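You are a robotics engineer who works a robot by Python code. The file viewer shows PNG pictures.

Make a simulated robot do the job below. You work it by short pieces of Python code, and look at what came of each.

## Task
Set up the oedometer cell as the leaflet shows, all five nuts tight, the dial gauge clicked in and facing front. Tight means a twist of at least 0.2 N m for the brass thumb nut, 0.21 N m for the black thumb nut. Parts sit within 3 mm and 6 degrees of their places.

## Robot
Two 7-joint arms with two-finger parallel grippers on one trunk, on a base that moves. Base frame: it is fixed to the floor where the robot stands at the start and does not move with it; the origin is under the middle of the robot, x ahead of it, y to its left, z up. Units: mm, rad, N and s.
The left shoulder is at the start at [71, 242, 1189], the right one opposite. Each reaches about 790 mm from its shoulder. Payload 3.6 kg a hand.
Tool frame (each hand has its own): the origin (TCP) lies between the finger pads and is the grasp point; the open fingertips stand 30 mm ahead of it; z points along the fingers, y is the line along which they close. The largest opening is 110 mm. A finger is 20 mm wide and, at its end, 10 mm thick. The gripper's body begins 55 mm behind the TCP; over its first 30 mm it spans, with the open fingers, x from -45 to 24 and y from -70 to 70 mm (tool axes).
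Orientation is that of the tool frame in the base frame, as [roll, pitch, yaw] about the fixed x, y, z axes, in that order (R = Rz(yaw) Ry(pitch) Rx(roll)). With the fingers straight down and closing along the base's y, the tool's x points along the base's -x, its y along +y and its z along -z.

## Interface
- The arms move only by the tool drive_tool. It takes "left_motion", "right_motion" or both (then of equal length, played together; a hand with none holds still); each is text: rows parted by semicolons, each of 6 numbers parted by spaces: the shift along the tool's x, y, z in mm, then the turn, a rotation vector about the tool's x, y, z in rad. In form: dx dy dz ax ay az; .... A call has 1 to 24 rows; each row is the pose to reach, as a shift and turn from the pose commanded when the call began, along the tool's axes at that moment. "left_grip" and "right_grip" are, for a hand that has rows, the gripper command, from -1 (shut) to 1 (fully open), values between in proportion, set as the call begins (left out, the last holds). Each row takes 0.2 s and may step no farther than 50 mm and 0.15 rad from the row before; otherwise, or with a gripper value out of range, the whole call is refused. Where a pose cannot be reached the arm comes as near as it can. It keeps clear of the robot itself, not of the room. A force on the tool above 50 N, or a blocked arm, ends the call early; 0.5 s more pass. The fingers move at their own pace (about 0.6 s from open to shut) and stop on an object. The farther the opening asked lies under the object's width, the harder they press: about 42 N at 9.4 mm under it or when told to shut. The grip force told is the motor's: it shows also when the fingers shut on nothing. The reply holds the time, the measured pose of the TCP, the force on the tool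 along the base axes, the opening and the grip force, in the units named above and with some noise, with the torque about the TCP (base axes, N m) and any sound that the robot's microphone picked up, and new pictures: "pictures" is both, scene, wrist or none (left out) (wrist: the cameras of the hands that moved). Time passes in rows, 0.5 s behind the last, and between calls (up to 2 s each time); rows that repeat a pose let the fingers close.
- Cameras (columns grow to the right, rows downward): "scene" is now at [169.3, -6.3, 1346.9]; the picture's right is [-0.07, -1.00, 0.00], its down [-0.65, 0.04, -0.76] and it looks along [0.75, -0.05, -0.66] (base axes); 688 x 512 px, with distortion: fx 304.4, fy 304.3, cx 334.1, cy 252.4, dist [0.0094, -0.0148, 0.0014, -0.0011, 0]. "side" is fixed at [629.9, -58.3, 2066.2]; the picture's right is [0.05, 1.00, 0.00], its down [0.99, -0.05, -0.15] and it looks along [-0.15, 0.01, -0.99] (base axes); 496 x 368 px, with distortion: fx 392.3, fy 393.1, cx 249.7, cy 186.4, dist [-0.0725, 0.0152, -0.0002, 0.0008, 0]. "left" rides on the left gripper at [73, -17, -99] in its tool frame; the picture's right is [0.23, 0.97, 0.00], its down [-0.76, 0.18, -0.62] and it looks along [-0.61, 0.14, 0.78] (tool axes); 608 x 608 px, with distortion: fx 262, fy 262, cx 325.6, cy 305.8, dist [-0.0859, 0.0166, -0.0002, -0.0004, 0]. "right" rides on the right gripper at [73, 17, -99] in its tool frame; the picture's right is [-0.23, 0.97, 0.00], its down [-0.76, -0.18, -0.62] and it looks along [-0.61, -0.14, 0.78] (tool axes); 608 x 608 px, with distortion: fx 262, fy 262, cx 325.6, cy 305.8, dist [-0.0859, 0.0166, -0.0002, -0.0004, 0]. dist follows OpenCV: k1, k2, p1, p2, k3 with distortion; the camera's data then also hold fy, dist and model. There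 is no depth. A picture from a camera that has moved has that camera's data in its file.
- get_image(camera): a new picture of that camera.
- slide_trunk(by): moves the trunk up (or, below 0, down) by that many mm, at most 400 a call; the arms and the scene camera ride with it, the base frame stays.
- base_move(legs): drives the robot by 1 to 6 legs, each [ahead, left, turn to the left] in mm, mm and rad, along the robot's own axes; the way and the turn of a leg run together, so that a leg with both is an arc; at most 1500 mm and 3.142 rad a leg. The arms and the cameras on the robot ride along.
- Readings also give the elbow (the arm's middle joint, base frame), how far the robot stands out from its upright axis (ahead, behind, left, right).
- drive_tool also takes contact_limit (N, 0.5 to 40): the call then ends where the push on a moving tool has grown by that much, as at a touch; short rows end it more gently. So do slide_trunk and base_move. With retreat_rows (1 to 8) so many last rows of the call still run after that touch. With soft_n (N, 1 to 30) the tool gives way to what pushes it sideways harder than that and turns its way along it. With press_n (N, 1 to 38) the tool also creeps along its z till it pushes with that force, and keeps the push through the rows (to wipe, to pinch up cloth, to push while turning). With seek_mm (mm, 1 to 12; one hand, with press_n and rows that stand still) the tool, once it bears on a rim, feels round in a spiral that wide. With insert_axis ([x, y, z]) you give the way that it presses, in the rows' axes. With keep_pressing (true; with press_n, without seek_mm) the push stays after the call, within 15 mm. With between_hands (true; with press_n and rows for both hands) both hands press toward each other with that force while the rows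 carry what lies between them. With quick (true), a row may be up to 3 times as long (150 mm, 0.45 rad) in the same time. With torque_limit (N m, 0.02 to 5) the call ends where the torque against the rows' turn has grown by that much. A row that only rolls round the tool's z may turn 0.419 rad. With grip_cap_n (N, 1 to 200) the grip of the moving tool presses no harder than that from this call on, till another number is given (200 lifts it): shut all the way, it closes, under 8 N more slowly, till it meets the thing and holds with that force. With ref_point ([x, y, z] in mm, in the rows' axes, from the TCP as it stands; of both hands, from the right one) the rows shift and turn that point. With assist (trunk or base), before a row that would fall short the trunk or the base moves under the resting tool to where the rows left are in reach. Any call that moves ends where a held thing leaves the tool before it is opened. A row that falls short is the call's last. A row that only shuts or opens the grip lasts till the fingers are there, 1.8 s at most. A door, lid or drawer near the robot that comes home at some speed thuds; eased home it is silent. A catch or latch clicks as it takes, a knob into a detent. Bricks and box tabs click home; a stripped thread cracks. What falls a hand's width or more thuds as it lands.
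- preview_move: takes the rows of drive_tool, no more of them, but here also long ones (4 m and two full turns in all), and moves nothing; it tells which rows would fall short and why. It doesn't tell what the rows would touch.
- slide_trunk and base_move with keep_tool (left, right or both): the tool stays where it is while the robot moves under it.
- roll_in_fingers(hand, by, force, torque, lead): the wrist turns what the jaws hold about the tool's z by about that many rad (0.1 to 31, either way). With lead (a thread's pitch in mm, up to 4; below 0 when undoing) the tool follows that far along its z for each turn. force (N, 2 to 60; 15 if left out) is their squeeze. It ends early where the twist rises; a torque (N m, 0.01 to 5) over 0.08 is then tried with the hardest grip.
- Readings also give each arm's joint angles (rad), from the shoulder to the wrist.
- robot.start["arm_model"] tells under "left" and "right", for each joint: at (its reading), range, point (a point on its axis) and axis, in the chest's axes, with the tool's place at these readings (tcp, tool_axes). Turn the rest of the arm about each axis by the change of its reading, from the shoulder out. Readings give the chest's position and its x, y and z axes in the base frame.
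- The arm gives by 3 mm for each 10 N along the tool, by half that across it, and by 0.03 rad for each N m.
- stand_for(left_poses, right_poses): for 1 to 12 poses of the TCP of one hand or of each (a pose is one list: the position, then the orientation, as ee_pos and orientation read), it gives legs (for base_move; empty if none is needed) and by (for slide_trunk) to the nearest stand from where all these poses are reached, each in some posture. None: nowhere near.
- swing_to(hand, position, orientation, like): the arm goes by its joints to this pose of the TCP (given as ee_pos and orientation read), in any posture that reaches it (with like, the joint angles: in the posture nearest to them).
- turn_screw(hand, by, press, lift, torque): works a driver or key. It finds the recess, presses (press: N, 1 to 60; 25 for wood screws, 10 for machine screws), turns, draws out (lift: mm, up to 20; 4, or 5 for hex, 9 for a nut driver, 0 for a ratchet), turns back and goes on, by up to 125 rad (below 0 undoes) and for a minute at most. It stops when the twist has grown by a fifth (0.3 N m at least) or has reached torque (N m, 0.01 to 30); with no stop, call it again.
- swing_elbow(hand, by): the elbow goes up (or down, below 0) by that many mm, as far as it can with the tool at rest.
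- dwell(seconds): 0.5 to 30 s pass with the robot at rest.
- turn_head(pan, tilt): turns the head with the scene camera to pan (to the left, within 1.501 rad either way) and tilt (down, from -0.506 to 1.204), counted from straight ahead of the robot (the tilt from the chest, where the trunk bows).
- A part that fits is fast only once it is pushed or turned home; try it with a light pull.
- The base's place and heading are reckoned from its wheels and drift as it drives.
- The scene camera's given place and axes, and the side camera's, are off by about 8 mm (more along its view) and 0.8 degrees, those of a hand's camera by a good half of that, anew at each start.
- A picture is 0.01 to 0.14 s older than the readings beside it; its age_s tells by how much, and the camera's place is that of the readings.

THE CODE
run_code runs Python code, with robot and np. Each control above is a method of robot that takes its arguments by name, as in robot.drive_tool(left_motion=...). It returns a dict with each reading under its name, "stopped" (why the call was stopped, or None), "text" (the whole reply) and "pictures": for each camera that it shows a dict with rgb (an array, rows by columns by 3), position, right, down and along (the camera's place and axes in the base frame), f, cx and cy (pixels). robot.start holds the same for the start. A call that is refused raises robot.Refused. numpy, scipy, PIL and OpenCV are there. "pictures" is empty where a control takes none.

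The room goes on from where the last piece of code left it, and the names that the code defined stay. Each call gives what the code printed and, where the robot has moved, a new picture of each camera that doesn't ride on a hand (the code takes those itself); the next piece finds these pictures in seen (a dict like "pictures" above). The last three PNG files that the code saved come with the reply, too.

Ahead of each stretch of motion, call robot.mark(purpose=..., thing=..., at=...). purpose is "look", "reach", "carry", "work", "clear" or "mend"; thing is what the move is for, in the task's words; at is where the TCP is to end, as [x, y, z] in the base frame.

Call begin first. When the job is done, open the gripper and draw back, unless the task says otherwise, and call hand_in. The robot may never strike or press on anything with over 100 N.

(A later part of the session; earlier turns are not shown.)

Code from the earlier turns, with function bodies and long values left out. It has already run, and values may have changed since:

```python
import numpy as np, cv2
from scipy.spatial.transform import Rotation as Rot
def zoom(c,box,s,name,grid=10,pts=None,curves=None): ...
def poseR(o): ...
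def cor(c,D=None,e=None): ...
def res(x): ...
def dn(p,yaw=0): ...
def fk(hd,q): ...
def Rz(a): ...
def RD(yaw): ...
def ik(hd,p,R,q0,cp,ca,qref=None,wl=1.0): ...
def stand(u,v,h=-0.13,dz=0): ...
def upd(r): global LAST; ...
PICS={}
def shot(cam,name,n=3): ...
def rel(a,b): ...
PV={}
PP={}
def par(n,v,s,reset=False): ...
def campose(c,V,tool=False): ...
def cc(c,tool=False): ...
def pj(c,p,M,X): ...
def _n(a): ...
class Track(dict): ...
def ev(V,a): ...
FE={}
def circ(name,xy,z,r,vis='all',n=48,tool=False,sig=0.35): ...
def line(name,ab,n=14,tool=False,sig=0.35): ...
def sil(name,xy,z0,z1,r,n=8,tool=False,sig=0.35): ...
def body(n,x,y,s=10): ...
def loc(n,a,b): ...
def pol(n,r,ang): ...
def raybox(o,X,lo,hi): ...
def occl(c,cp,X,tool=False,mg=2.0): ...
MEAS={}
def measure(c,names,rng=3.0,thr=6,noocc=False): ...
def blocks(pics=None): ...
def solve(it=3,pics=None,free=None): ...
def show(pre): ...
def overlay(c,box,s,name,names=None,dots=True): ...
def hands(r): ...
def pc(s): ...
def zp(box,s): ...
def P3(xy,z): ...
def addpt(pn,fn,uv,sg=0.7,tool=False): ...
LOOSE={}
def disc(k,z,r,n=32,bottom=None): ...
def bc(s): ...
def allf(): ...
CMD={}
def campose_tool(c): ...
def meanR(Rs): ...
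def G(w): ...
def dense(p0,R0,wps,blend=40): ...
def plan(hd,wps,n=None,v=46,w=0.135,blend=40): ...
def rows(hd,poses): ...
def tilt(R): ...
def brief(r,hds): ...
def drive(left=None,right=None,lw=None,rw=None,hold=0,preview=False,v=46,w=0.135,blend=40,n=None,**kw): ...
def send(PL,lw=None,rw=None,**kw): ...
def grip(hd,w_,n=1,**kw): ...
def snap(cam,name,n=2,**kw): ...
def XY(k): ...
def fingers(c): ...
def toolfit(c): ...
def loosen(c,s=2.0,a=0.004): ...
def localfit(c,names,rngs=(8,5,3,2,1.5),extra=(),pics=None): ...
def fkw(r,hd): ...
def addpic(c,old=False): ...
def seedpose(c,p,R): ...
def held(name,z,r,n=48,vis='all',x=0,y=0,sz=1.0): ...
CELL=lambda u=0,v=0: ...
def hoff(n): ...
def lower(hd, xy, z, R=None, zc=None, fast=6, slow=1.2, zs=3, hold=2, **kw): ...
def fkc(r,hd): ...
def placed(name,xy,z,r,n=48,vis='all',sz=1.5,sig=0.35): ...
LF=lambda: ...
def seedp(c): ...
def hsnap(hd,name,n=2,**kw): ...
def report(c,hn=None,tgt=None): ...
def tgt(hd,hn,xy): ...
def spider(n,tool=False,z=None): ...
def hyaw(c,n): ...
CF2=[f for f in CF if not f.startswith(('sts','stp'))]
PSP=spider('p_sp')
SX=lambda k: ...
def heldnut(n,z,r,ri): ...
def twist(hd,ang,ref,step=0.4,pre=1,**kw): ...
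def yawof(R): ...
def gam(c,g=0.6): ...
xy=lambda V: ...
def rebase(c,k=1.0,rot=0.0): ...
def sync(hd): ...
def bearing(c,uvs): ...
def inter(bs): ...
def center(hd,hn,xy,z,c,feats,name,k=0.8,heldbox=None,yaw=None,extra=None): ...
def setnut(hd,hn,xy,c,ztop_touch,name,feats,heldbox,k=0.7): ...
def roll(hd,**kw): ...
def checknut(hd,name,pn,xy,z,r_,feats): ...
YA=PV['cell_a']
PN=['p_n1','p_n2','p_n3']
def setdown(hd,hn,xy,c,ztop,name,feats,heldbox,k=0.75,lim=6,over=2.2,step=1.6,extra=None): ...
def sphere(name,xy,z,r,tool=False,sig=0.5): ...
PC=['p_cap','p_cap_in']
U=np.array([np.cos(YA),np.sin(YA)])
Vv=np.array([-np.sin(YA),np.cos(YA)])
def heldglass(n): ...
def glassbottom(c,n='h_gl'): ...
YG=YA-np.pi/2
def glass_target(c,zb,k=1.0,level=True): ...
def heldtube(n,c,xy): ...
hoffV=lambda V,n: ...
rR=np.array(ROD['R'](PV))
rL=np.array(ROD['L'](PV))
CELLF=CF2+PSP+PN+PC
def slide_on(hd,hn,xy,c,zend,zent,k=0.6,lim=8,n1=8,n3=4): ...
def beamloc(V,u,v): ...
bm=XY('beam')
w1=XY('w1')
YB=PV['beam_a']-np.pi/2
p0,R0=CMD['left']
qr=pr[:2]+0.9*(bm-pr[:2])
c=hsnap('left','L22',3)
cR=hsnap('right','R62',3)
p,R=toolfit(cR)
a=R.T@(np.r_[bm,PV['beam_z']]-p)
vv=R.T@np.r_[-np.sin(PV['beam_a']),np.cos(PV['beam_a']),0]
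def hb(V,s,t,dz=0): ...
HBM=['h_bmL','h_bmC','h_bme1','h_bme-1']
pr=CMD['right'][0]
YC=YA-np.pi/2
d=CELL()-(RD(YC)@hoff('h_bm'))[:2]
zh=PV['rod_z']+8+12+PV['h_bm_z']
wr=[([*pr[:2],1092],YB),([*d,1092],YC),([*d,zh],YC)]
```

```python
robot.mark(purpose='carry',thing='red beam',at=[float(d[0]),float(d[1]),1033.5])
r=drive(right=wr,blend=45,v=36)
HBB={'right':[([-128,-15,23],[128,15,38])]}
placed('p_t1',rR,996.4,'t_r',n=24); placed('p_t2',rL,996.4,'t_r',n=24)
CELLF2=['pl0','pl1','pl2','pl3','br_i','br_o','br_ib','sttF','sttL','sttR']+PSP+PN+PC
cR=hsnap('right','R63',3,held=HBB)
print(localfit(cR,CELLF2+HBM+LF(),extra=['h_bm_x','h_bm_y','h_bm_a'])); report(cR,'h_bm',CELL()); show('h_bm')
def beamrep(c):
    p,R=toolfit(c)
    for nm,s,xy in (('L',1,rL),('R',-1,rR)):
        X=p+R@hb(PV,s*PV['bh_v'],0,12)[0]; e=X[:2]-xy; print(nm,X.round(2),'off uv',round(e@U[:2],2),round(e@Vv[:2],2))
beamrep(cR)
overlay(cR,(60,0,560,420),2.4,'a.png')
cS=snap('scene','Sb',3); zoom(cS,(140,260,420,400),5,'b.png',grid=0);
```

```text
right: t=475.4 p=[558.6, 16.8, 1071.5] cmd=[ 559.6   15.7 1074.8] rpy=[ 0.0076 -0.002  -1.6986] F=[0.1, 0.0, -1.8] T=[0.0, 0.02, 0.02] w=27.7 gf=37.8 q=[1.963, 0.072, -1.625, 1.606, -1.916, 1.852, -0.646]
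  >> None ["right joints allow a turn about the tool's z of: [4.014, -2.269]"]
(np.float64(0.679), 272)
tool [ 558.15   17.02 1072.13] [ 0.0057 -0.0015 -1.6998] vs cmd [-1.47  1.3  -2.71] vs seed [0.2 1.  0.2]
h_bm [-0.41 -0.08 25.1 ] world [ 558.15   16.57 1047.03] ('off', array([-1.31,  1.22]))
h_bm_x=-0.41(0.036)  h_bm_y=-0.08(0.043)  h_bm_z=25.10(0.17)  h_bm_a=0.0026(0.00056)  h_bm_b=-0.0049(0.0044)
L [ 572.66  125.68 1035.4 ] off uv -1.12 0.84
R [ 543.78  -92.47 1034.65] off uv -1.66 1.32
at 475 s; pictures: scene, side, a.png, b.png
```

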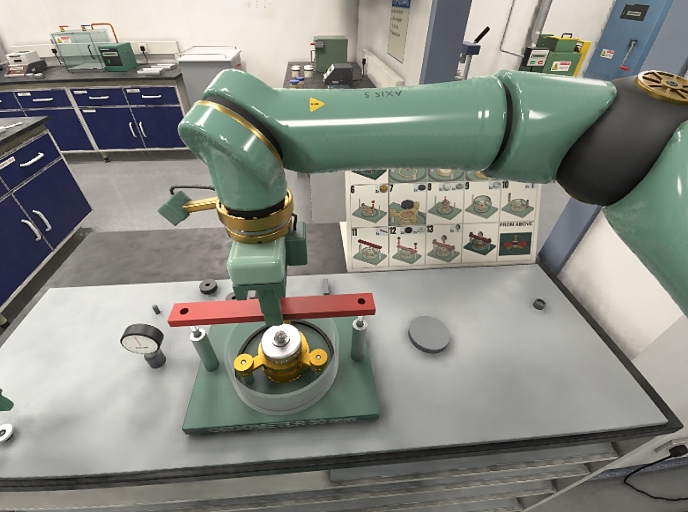

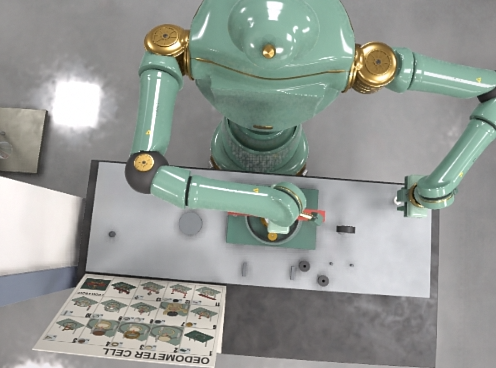

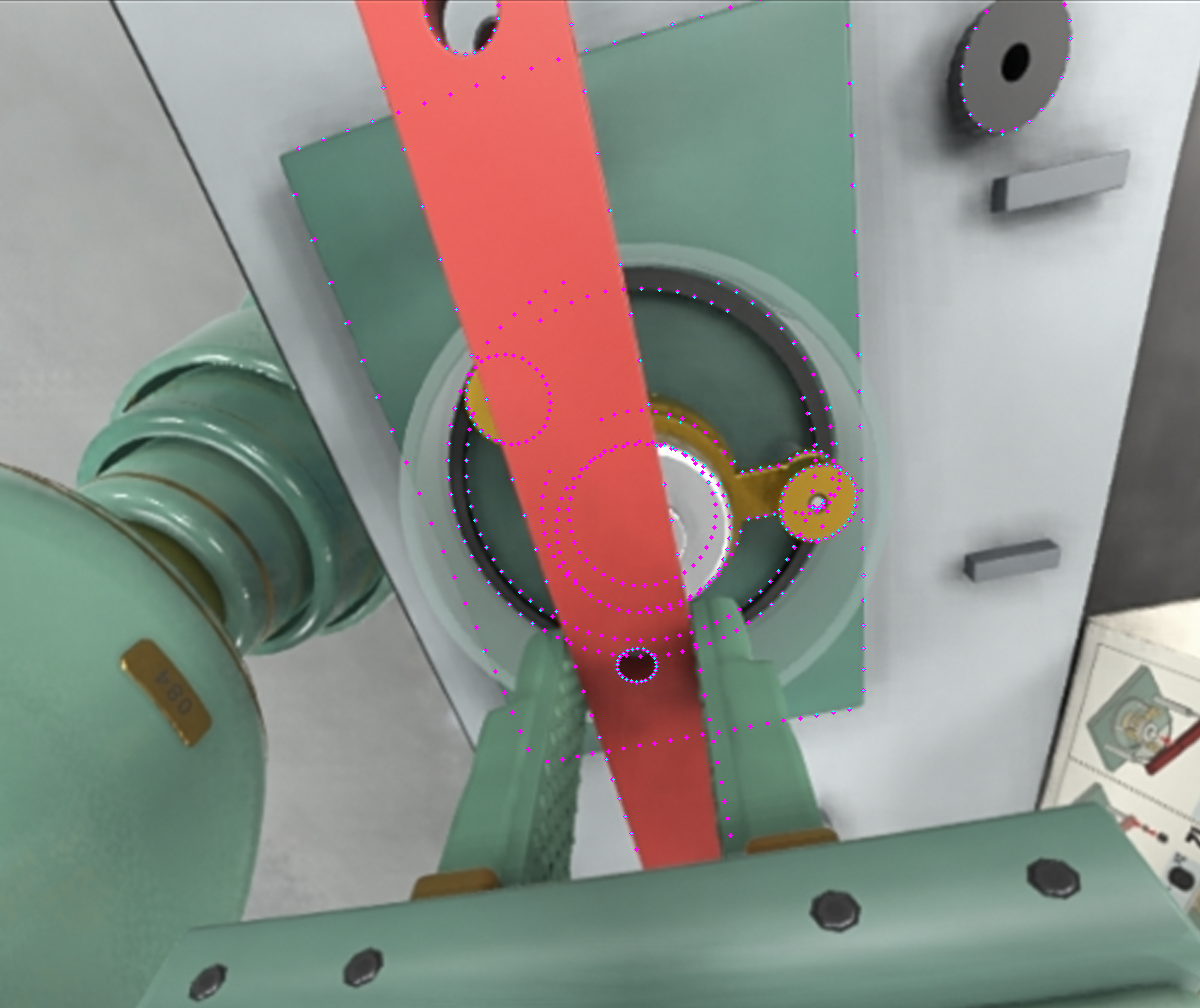

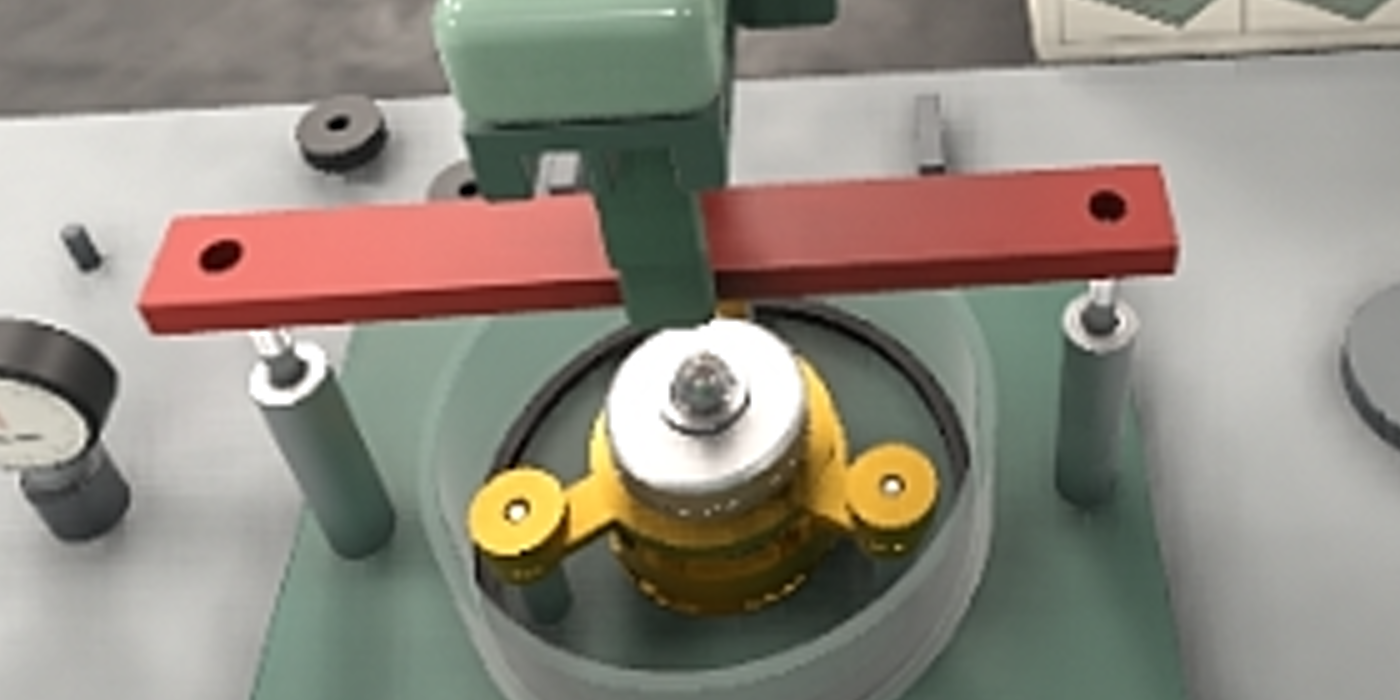

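```python
rebase(cR,1.0); p0,R0=CMD['right']
R1=Rot.from_rotvec([0,0,0.002]).as_matrix()@R0
q=p0[:2]+0.85*(1.39*U[:2]-1.08*Vv[:2])
zs=[p0[2]-0.5,p0[2]-1.5]+list(np.linspace(p0[2]-1.5,p0[2]-13,8)[1:])+list(np.linspace(p0[2]-13,1038,7)[1:])+list(np.linspace(1038,1031.2,5)[1:])
r=send({'right':[(np.r_[q,z],R1) for z in zs+[zs[-1]]]},contact_limit=7)
cR=hsnap('right','R64',3,held=HBB)
print(localfit(cR,CELLF2+HBM+LF(),extra=['h_bm_x','h_bm_y','h_bm_a'])); report(cR,'h_bm',CELL()); show('h_bm'); beamrep(cR)
overlay(cR,(60,0,560,420),2.4,'a.png')
cS=snap('scene','Sc',3); zoom(cS,(140,260,420,400),5,'b.png',grid=0);
```

```text
right: t=479.4 p=[558.6, 13.9, 1037.8] cmd=[ 559.2   16.  1037.8] rpy=[ 0.0056  0.     -1.6976] F=[0.7, 2.4, -3.7] T=[0.06, 0.03, -0.01] w=27.7 gf=38.1 q=[1.901, 0.08, -1.662, 1.627, -1.953, 1.792, -0.609]
  >> stopped in row 18 (right hand): the force on the tool changed by as much as was asked; the commanded pose now lies on the row's line, as far along as the tool got ["right joints allow a turn about the tool's z of: [4.014, -2.443]", "stopped in row 18 (right hand): the force on the tool changed by as much as was asked; the commanded pose now lies on the row's line, as far along as the tool got"]
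(np.float64(0.709), 275)
tool [ 559.91   14.53 1037.78] [ 0.0046 -0.0017 -1.7001] vs cmd [ 0.71 -1.43 -0.04] vs seed [0.93 1.6  0.  ]
h_bm [-0.48 -0.07 25.1 ] world [ 559.89   14.01 1012.68] ('off', array([ 0.43, -1.35]))
h_bm_x=-0.48(0.038)  h_bm_y=-0.07(0.044)  h_bm_z=25.10(0.17)  h_bm_a=0.0030(0.00058)  h_bm_b=-0.0049(0.0044)
L [ 574.46  123.1  1001.04] off uv 0.99 -1.48
R [ 545.45  -95.02 1000.32] off uv 0.32 -1.0
at 479 s; pictures: scene, side, a.png, b.png
```

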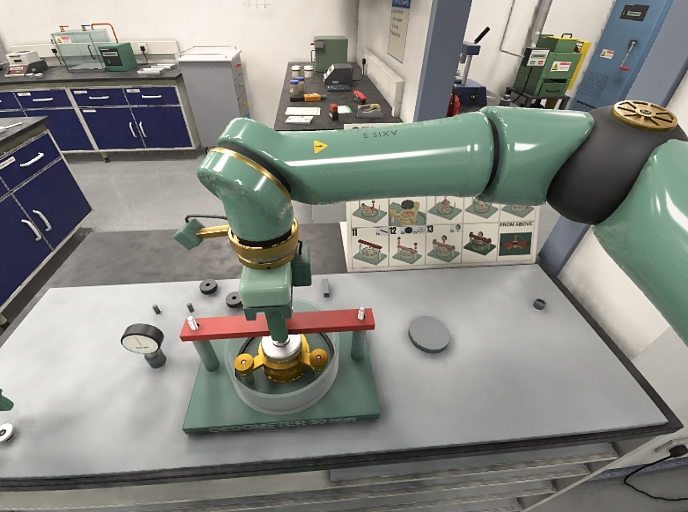

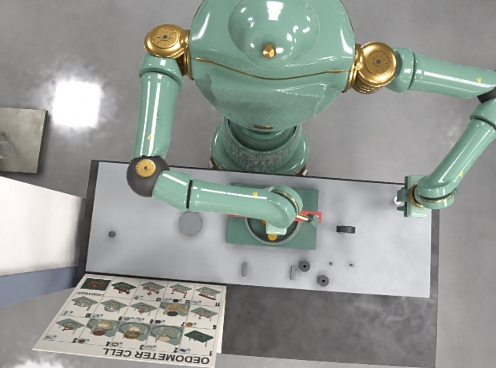

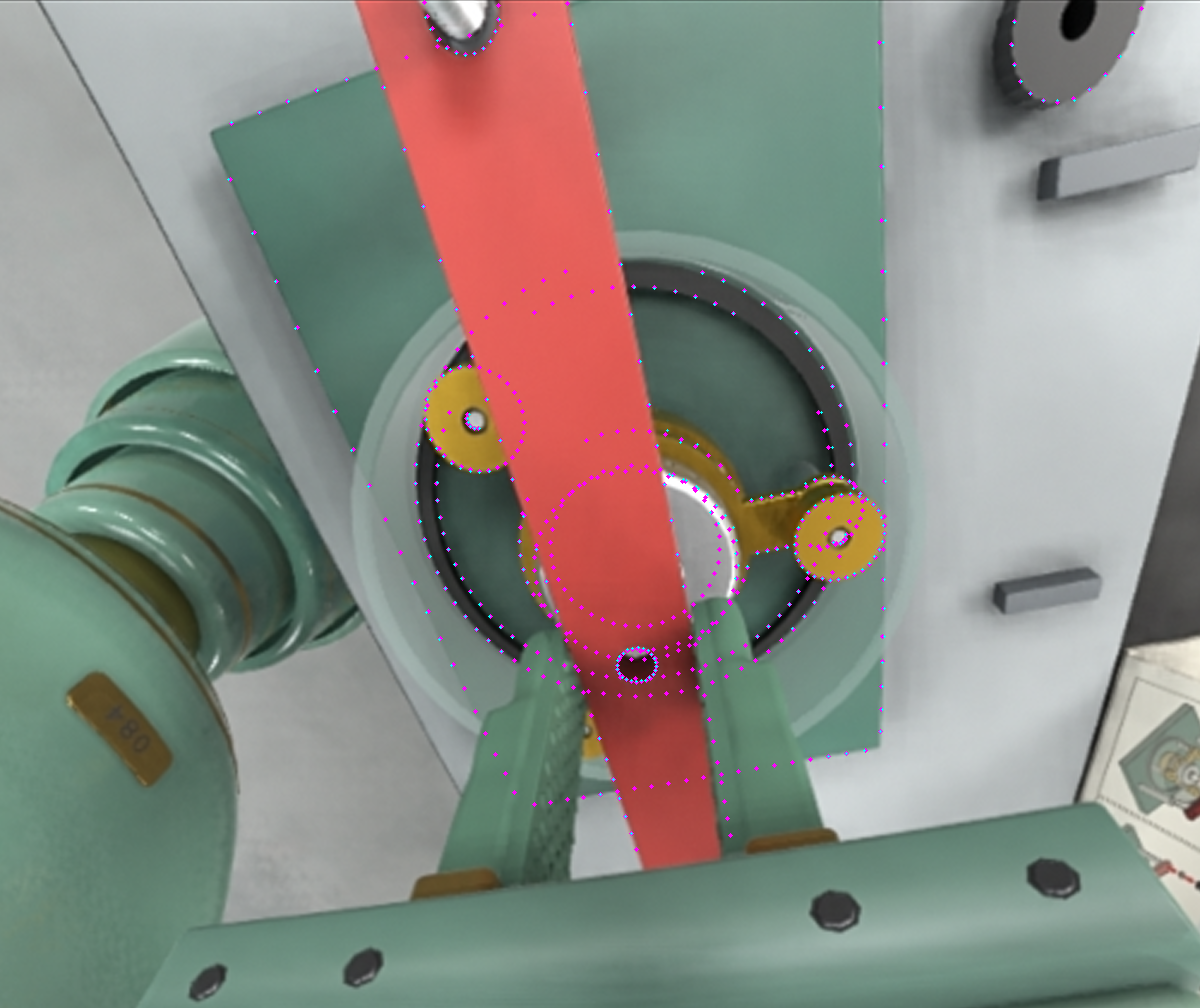

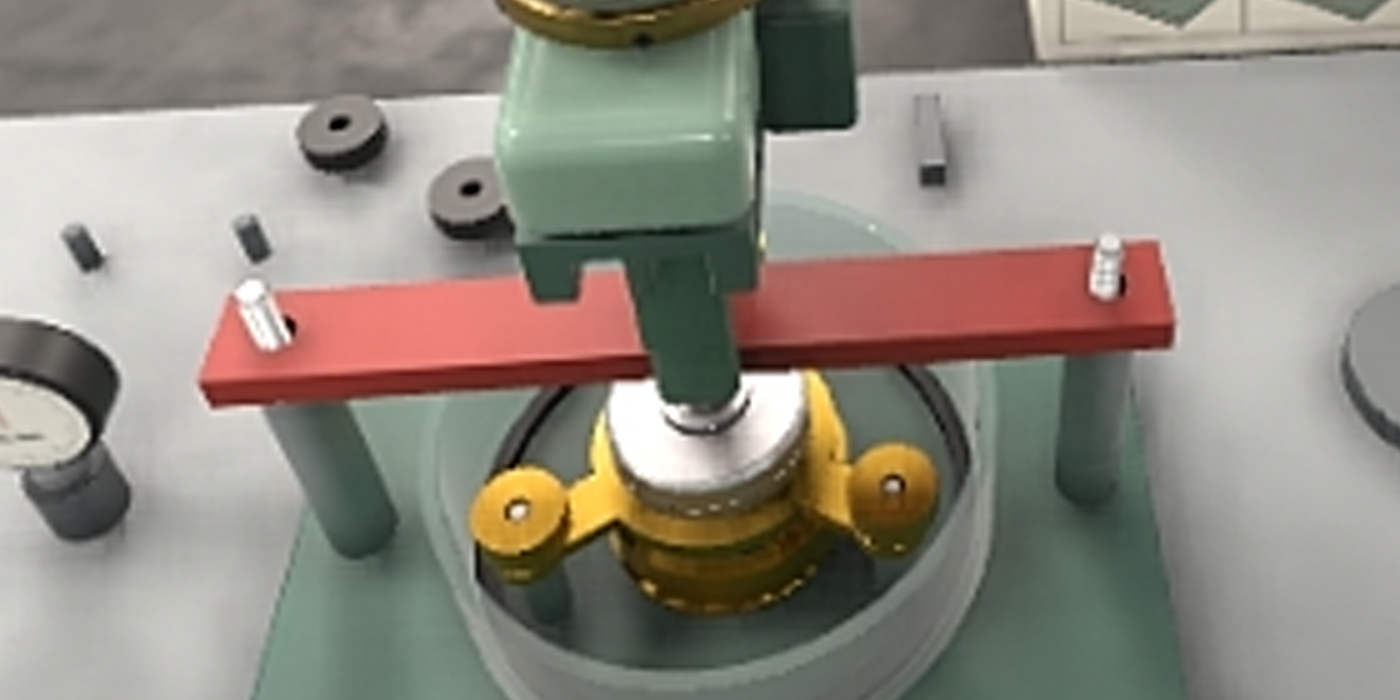

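```python
p0,R0=CMD['right']
q=p0[:2]+1.3*Vv[:2]-0.4*U[:2]
r=lower('right',q,1030.8,fast=1.4,slow=1.4,hold=2,contact_limit=10)
cR=hsnap('right','R65',3,held=HBB)
print(localfit(cR,CELLF2+HBM+LF(),extra=['h_bm_x','h_bm_y','h_bm_a'])); report(cR,'h_bm',CELL()); show('h_bm'); beamrep(cR)
cS=snap('scene','Sd',3); zoom(cS,(140,260,420,400),5,'b.png',grid=0);
```

```text
right: t=481.2 p=[557.3, 15.5, 1034.0] cmd=[ 559.    17.3 1030.8] rpy=[ 0.0086  0.     -1.7026] F=[0.8, -1.3, 1.2] T=[0.25, -0.07, -0.06] w=27.7 gf=38.0 q=[1.894, 0.073, -1.667, 1.625, -1.958, 1.785, -0.599]
  >> None ['left_mean force: [-0.04, -0.27, 0.05]', 'right_mean force: [0.34, -1.03, 1.81]', "right joints allow a turn about the tool's z of: [4.014, -2.443]"]
(np.float64(0.688), 273)
tool [ 559.08   16.67 1033.61] [ 0.0064 -0.0015 -1.7011] vs cmd [ 0.11 -0.64  2.81] vs seed [ 0.98  1.44 -0.26]
h_bm [-0.28 -0.05 25.1 ] world [ 559.15   16.34 1008.5 ] ('off', array([-0.31,  0.98]))
h_bm_x=-0.28(0.042)  h_bm_y=-0.05(0.044)  h_bm_z=25.10(0.17)  h_bm_a=0.0025(0.00059)  h_bm_b=-0.0049(0.0044)
L [573.8  125.42 996.88] off uv 0.05 0.73
R [544.66 -92.69 996.12] off uv -0.76 1.22
at 481 s; pictures: scene, side, b.png
```

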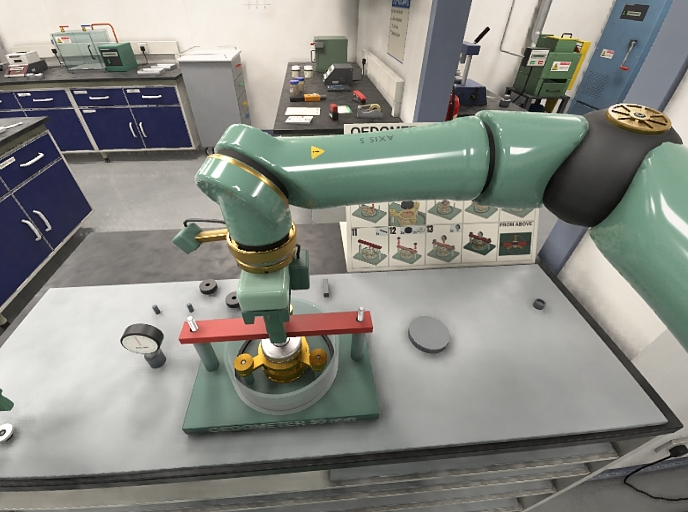

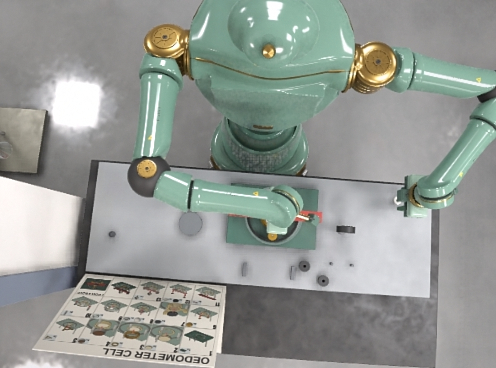

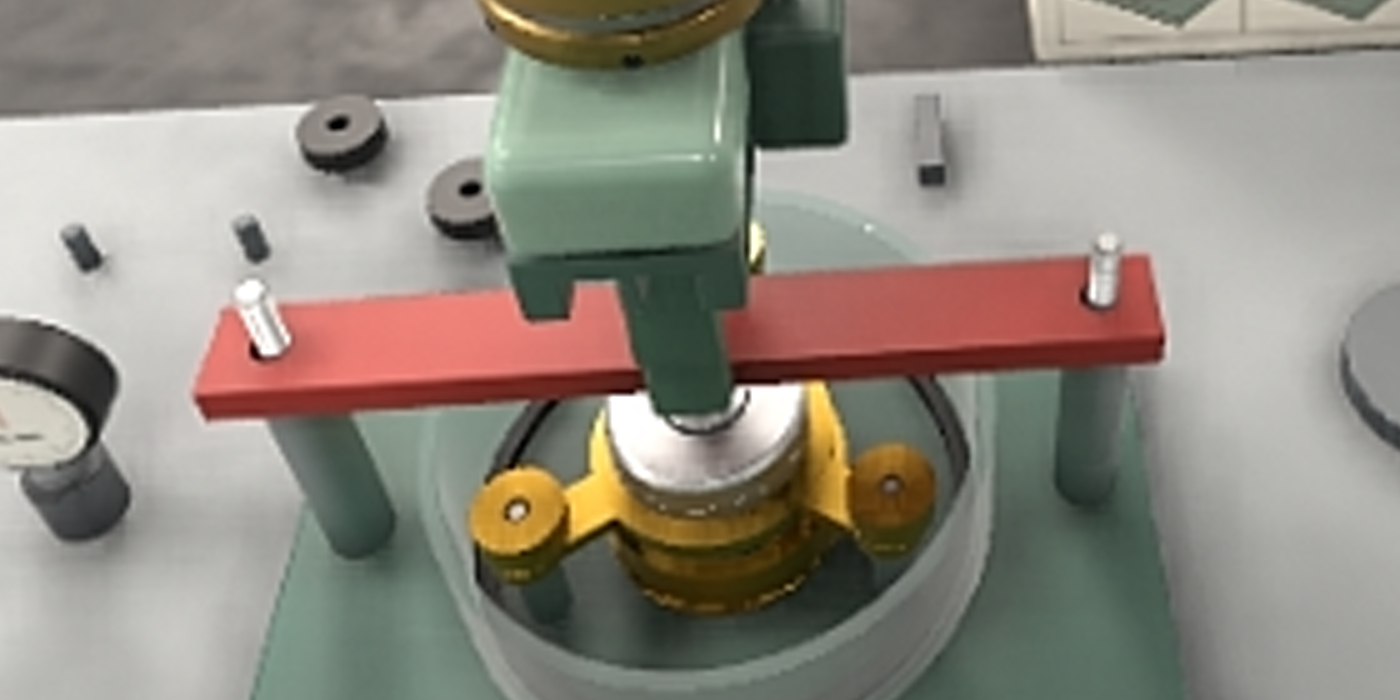

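```python
rebase(cR,1.0)
print({k:(round(PV[k],2),PP[k]) for k in PV if k.startswith('w_') and not k.endswith('_')})
print([k for k in MEAS if k[1] in('w1_t','w2_t')])
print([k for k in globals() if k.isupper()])
c=hsnap('left','L23',4)
zoom(c,(280,225,350,290),14,'a.png',grid=0)
cS=snap('scene','Se',4); zoom(cS,(0,380,70,460),12,'b.png',grid=0);
```

```text
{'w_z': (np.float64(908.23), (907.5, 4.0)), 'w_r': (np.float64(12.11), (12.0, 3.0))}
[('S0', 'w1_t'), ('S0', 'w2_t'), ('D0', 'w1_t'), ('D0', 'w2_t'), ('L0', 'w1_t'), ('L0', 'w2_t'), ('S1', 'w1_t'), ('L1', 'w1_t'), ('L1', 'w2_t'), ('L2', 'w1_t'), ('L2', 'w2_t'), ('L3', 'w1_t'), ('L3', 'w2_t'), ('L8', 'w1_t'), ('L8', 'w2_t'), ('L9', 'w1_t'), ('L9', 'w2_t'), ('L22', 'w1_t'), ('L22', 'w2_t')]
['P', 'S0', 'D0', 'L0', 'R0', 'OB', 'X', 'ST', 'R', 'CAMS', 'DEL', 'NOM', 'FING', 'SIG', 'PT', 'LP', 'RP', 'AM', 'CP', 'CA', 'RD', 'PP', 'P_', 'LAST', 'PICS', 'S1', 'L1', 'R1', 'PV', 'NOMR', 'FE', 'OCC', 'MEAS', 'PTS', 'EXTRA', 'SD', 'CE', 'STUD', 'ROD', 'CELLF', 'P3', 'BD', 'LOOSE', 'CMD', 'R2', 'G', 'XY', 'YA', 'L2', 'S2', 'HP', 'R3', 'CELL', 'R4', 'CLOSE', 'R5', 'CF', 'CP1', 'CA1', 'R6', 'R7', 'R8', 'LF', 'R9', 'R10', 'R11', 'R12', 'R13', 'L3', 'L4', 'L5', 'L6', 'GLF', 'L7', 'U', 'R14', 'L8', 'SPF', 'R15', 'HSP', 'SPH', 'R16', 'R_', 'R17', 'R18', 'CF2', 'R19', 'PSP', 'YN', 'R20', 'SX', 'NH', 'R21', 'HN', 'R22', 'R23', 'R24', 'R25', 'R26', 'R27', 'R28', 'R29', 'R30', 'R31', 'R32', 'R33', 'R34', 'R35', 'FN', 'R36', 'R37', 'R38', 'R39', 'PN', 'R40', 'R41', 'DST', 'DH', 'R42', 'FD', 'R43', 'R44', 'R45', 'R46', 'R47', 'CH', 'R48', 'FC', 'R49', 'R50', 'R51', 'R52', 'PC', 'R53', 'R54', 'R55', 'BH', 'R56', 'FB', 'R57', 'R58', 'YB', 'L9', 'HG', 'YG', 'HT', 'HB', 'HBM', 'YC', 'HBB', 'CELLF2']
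at 481 s; pictures: a.png, b.png
```

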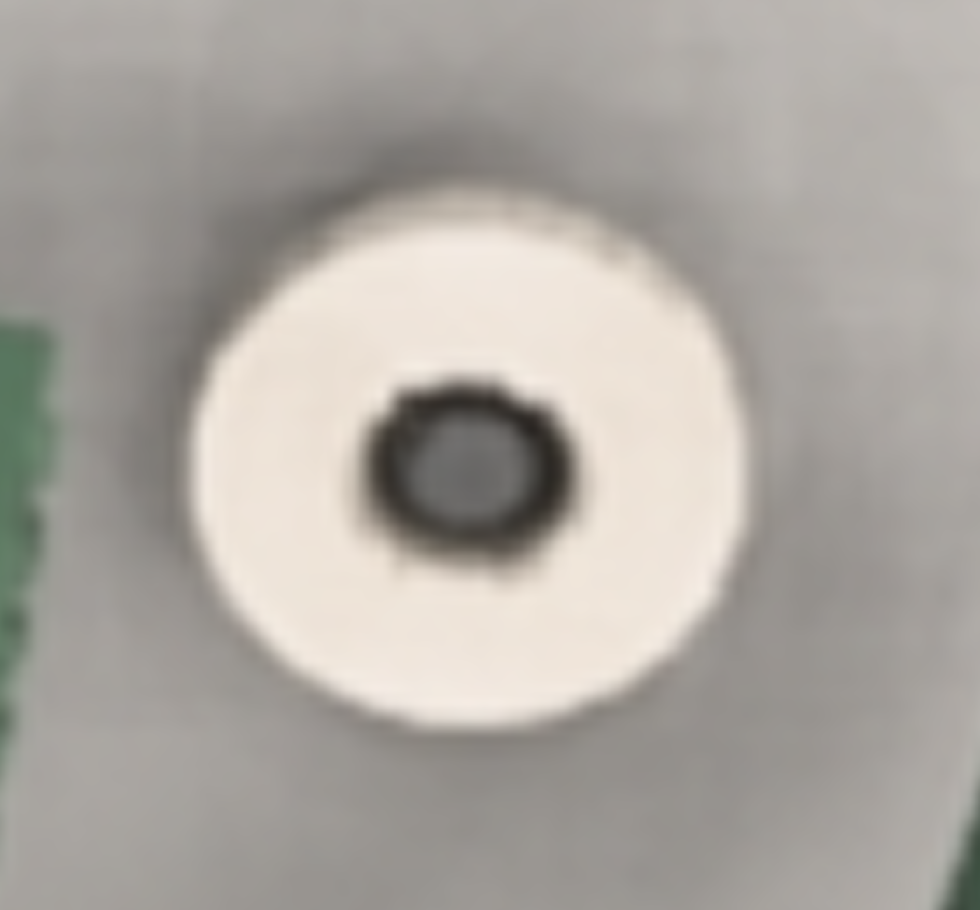

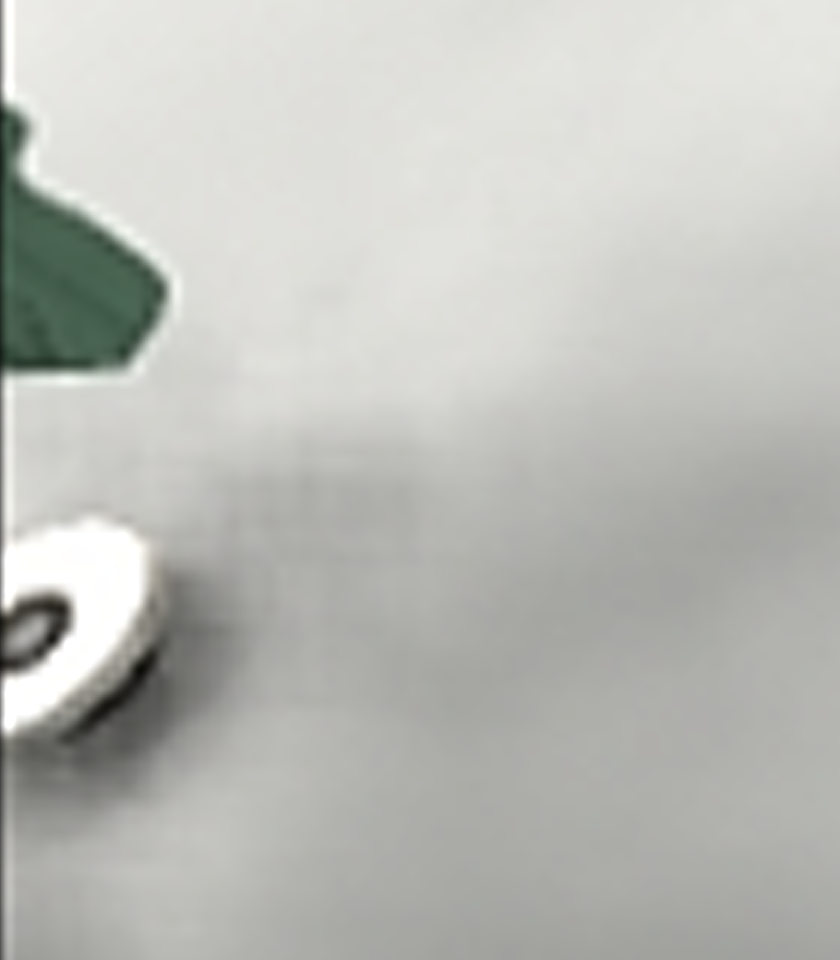

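```python
par('w_th',4,1.5); par('w_ri',4.5,0.8)
for k in ('w1','w2'):
    circ(k+'_b',lambda V,k=k:(V[k+'_x'],V[k+'_y']),lambda V:V['w_z']-V['w_th'],'w_r',vis='near',n=48)
    circ(k+'_i',lambda V,k=k:(V[k+'_x'],V[k+'_y']),'w_z','w_ri',n=20)
WF=['w1_t','w2_t','w1_i','w2_i']
print(localfit(c,WF,rngs=(4,2,1.5)))
names=['L22','L23','L9','L8','L3','L2','L1','L0','S0','D0','S1']
PD={p['name']:p for p in PICS} if isinstance(PICS,list) else PICS
for rng in (2,1.5):
    for n_ in ('L22','L23','L9'): measure(PD[n_],WF,rng)
    measure(c,['w1_b'],rng)
    print(solve(3,pics=names,free=lambda k:k.startswith(('w1_','w2_','w_th','w_r','w_z','e_L22','e_L23','e_L9'))))
show('w1_ w2_ w_th w_r w_z'); report(c); report(PD['L22'])
overlay(c,(280,225,350,290),14,'a.png'); overlay(PD['L9'],(0,100,304,400),3.4,'b.png');
```

```text
(np.float64(0.599), 80)
(np.float64(0.601), 715)
(np.float64(0.595), 712)
w1_x=532.52(0.044)  w1_y=391.95(0.048)  w2_x=540.27(0.044)  w2_y=451.42(0.05)  w_z=908.21(0.056)  w_r=12.11(0.017)  w_th=2.52(0.22)  w_ri=4.44(0.021)
tool [534.63 394.26 956.86] [ 0.0044 -0.0021 -1.702 ] vs cmd [ 2.05  2.34 -3.14] vs seed [0.33 1.75 0.19]
tool [534.54 394.26 956.61] [ 0.0031 -0.0025 -1.7016] vs cmd [ 1.96  2.34 -3.39] vs seed [0.76 1.31 0.29]
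at 481 s; pictures: a.png, b.png
```

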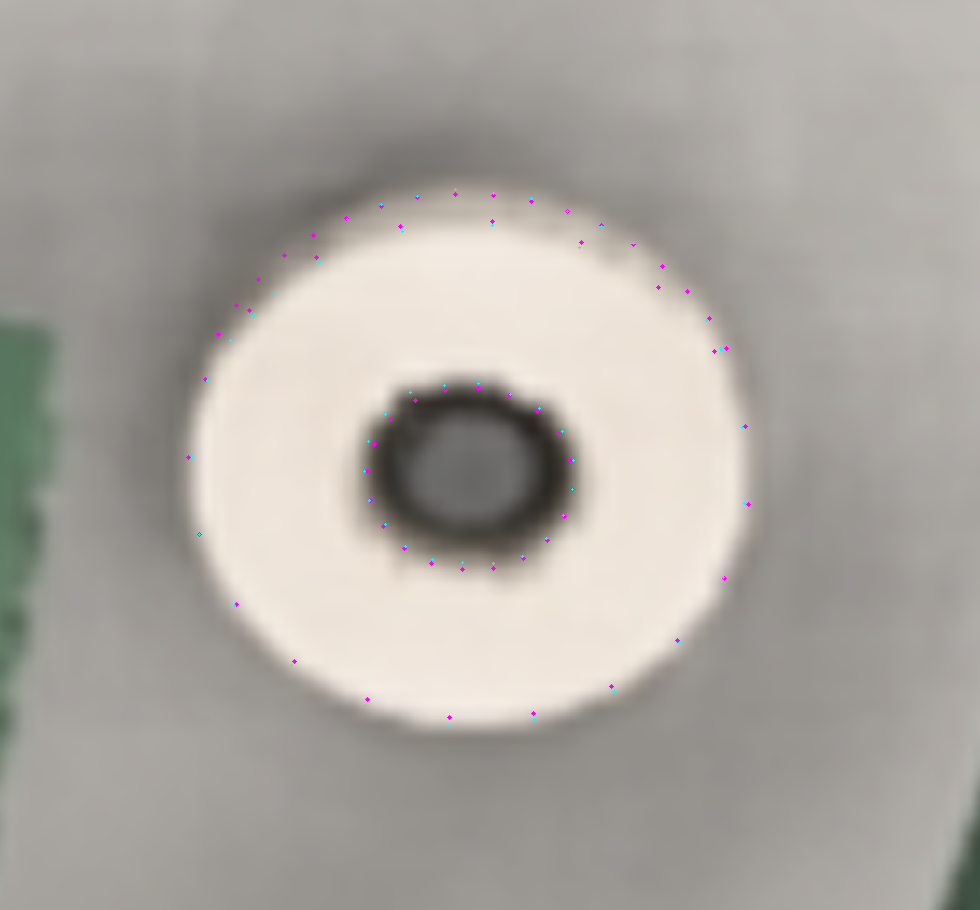

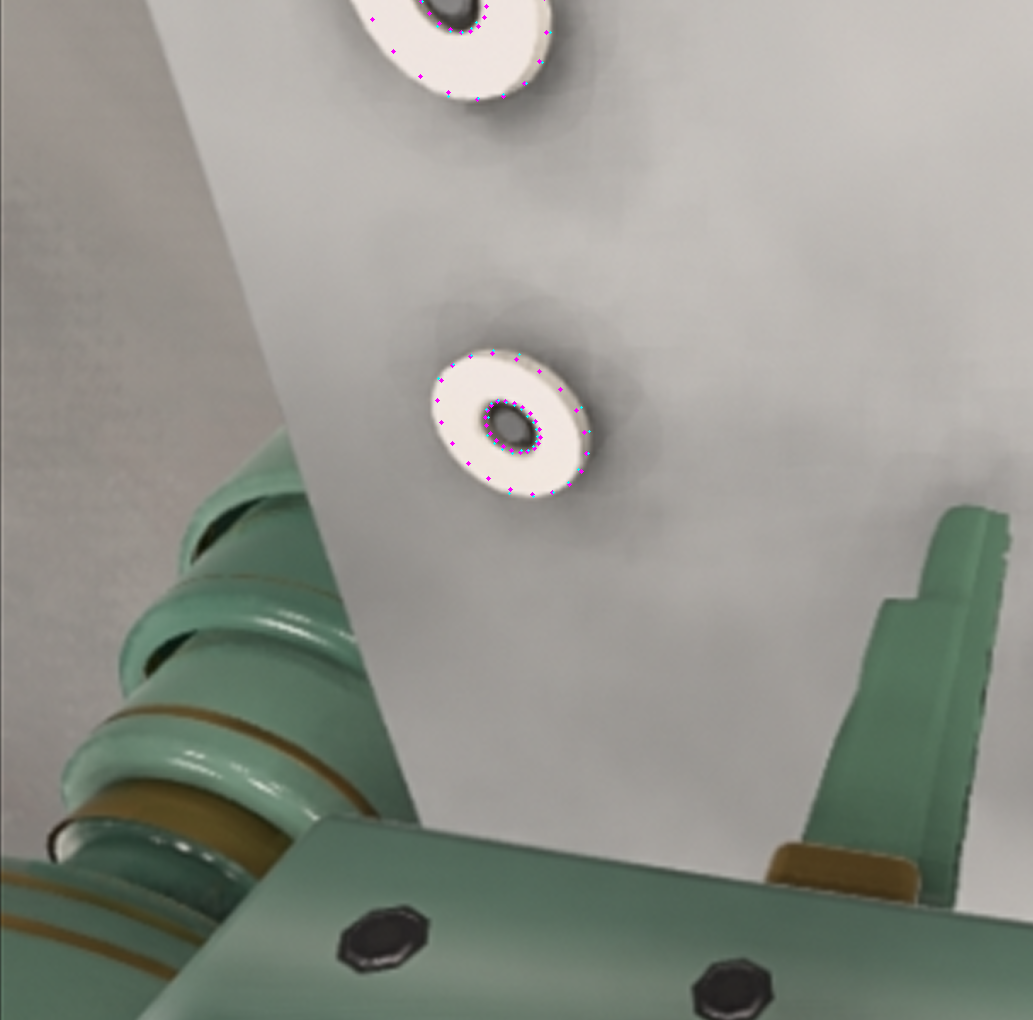

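```python
w1=XY('w1'); w2=XY('w2'); rebase(c,1.0); p0,R0=CMD['left']; pr=CMD['right'][0]
park=[500.,-370.,1100.]
robot.mark(purpose='clear',thing='red beam',at=park)
r=grip('right',48)
q=p0[:2]+0.9*(w1-p0[:2])
wr=[([*pr[:2],1105],YC),(park,YA)]
drive(right=wr,blend=30,v=42,preview=True)
robot.mark(purpose='reach',thing='washer',at=[float(w1[0]),float(w1[1]),934.])
r=drive(left=[([*q,948],YG),([*q,934],YG)],right=wr,blend=30,v=42); print(r['right_elbow'])
c=hsnap('left','L24',3)
print(localfit(c,WF,rngs=(8,4,2,1.5))); report(c); p,R=toolfit(c); print(R.T@(np.r_[w1,PV['w_z']]-p))
overlay(c,(220,20,440,340),3.4,'a.png');
```

```text
right: t=481.9 p=[556.8, 15.6, 1032.6] cmd=[ 559.1   16.7 1033.6] rpy=[ 0.0066 -0.     -1.7026] F=[-0.3, 0.2, -0.1] T=[-0.01, 0.0, -0.02] w=47.6 gf=0.1 q=[1.89, 0.072, -1.667, 1.627, -1.96, 1.784, -0.595]
  >> None ['left_mean force: [-0.17, 0.43, 0.01]', 'right_mean force: [-0.12, -0.71, 0.12]', "right joints allow a turn about the tool's z of: [4.014, -2.443]"]
15 every row is in reach
left: t=485.3 p=[532.1, 391.0, 934.2] cmd=[532.7 392.2 934. ] rpy=[ 0.0036 -0.003  -1.7006] F=[-0.3, -0.4, -0.3] T=[0.0, -0.01, 0.0] w=37.8 gf=0.0 q=[1.525, 1.588, -1.623, 2.173, 1.927, -1.637, -0.475]
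right: t=485.3 p=[498.1, -372.6, 1098.1] cmd=[ 500. -370. 1100.] rpy=[ 0.0004 -0.011  -0.1276] F=[1.0, -0.2, 0.3] T=[-0.01, 0.03, -0.01] w=47.6 gf=0.1 q=[2.428, 1.189, -2.093, 2.025, -1.918, 1.941, -3.011]
  >> None ["left joints allow a turn about the tool's z of: [2.443, -3.491]", "right joints allow a turn about the tool's z of: [6.109, 0.0]"]
[246.5, -519.7, 1273.5]
(np.float64(0.646), 79)
tool [533.39 391.91 933.83] [ 0.0032 -0.0022 -1.7018] vs cmd [ 0.66 -0.27 -0.17] vs seed [0.84 1.1  0.19]
[-0.01486489 -0.95359148 25.61631916]
at 485 s; pictures: scene, side, a.png
```

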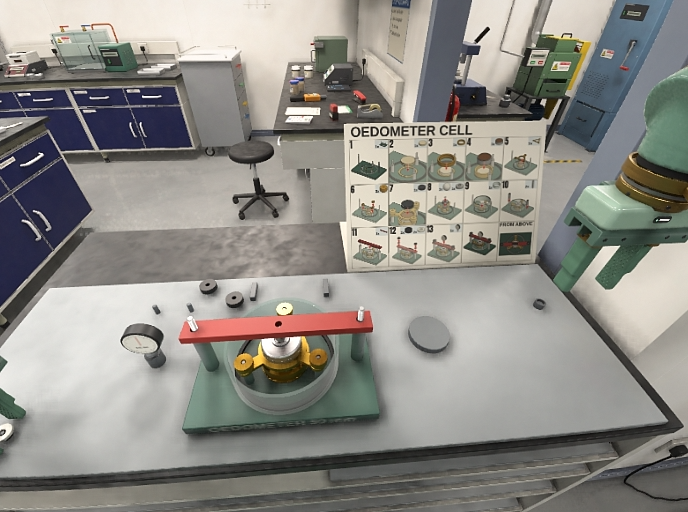

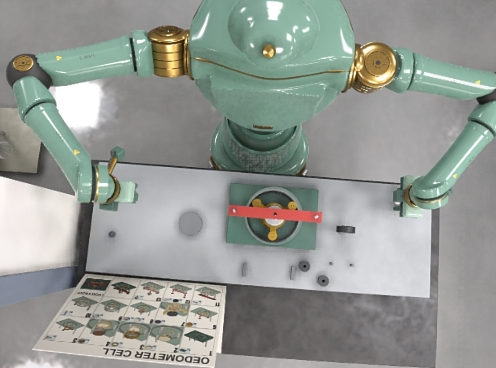

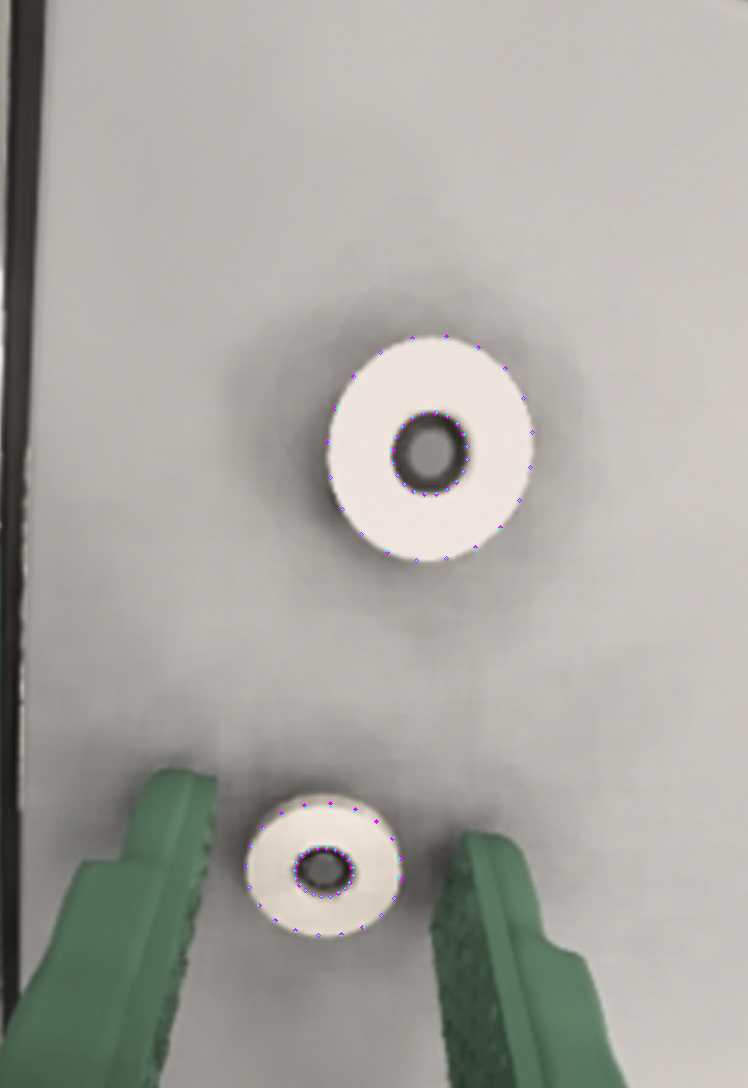

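```python
rebase(c,1.0); zw=(R.T@(np.r_[w1,PV['w_z']]-p))[2]
r=grip('left',19,n=2)
c=hsnap('left','L25',3)
HW=heldnut('h_w1',zw,'w_r','w_ri'); par('h_w1_z',zw,0.3,True); LOOSE.pop('w1')
print(localfit(c,['w2_t','w2_i']+HW,rngs=(4,2,1.5),extra=['h_w1'])); report(c,'h_w1',w1)
overlay(c,(270,210,370,310),8,'a.png')
p0,R0=CMD['left']; d=tgt('left','h_w1',rR); zh=PV['rod_z']+10+3+PV['h_w1_z']
wl=[([*p0[:2],1085],YG),([*d,1090],YG),([*d,zh],YG)]
drive(left=wl,blend=50,v=44,preview=True);
```

```text
left: t=486.1 p=[531.6, 391.0, 933.9] cmd=[533.4 391.9 933.8] rpy=[ 0.0016 -0.003  -1.7006] F=[0.4, 0.3, -0.7] T=[0.02, 0.0, 0.02] w=22.9 gf=18.3 q=[1.525, 1.588, -1.623, 2.173, 1.925, -1.635, -0.475]
  >> None ['left_mean force: [0.32, -0.07, -0.06]', 'right_mean force: [-0.15, -0.23, 0.17]', "left joints allow a turn about the tool's z of: [2.443, -3.491]"]
(np.float64(0.721), 83)
tool [532.91 391.93 933.62] [ 0.0026 -0.0027 -1.7016] vs cmd [-0.48  0.02 -0.21] vs seed [0.61 1.19 0.15]
h_w1 [-0.52  0.28 25.61] world [533.17 391.3  908.  ] ('off', array([ 0.65, -0.65]))
16 every row is in reach
at 486 s; pictures: scene, side, a.png
```

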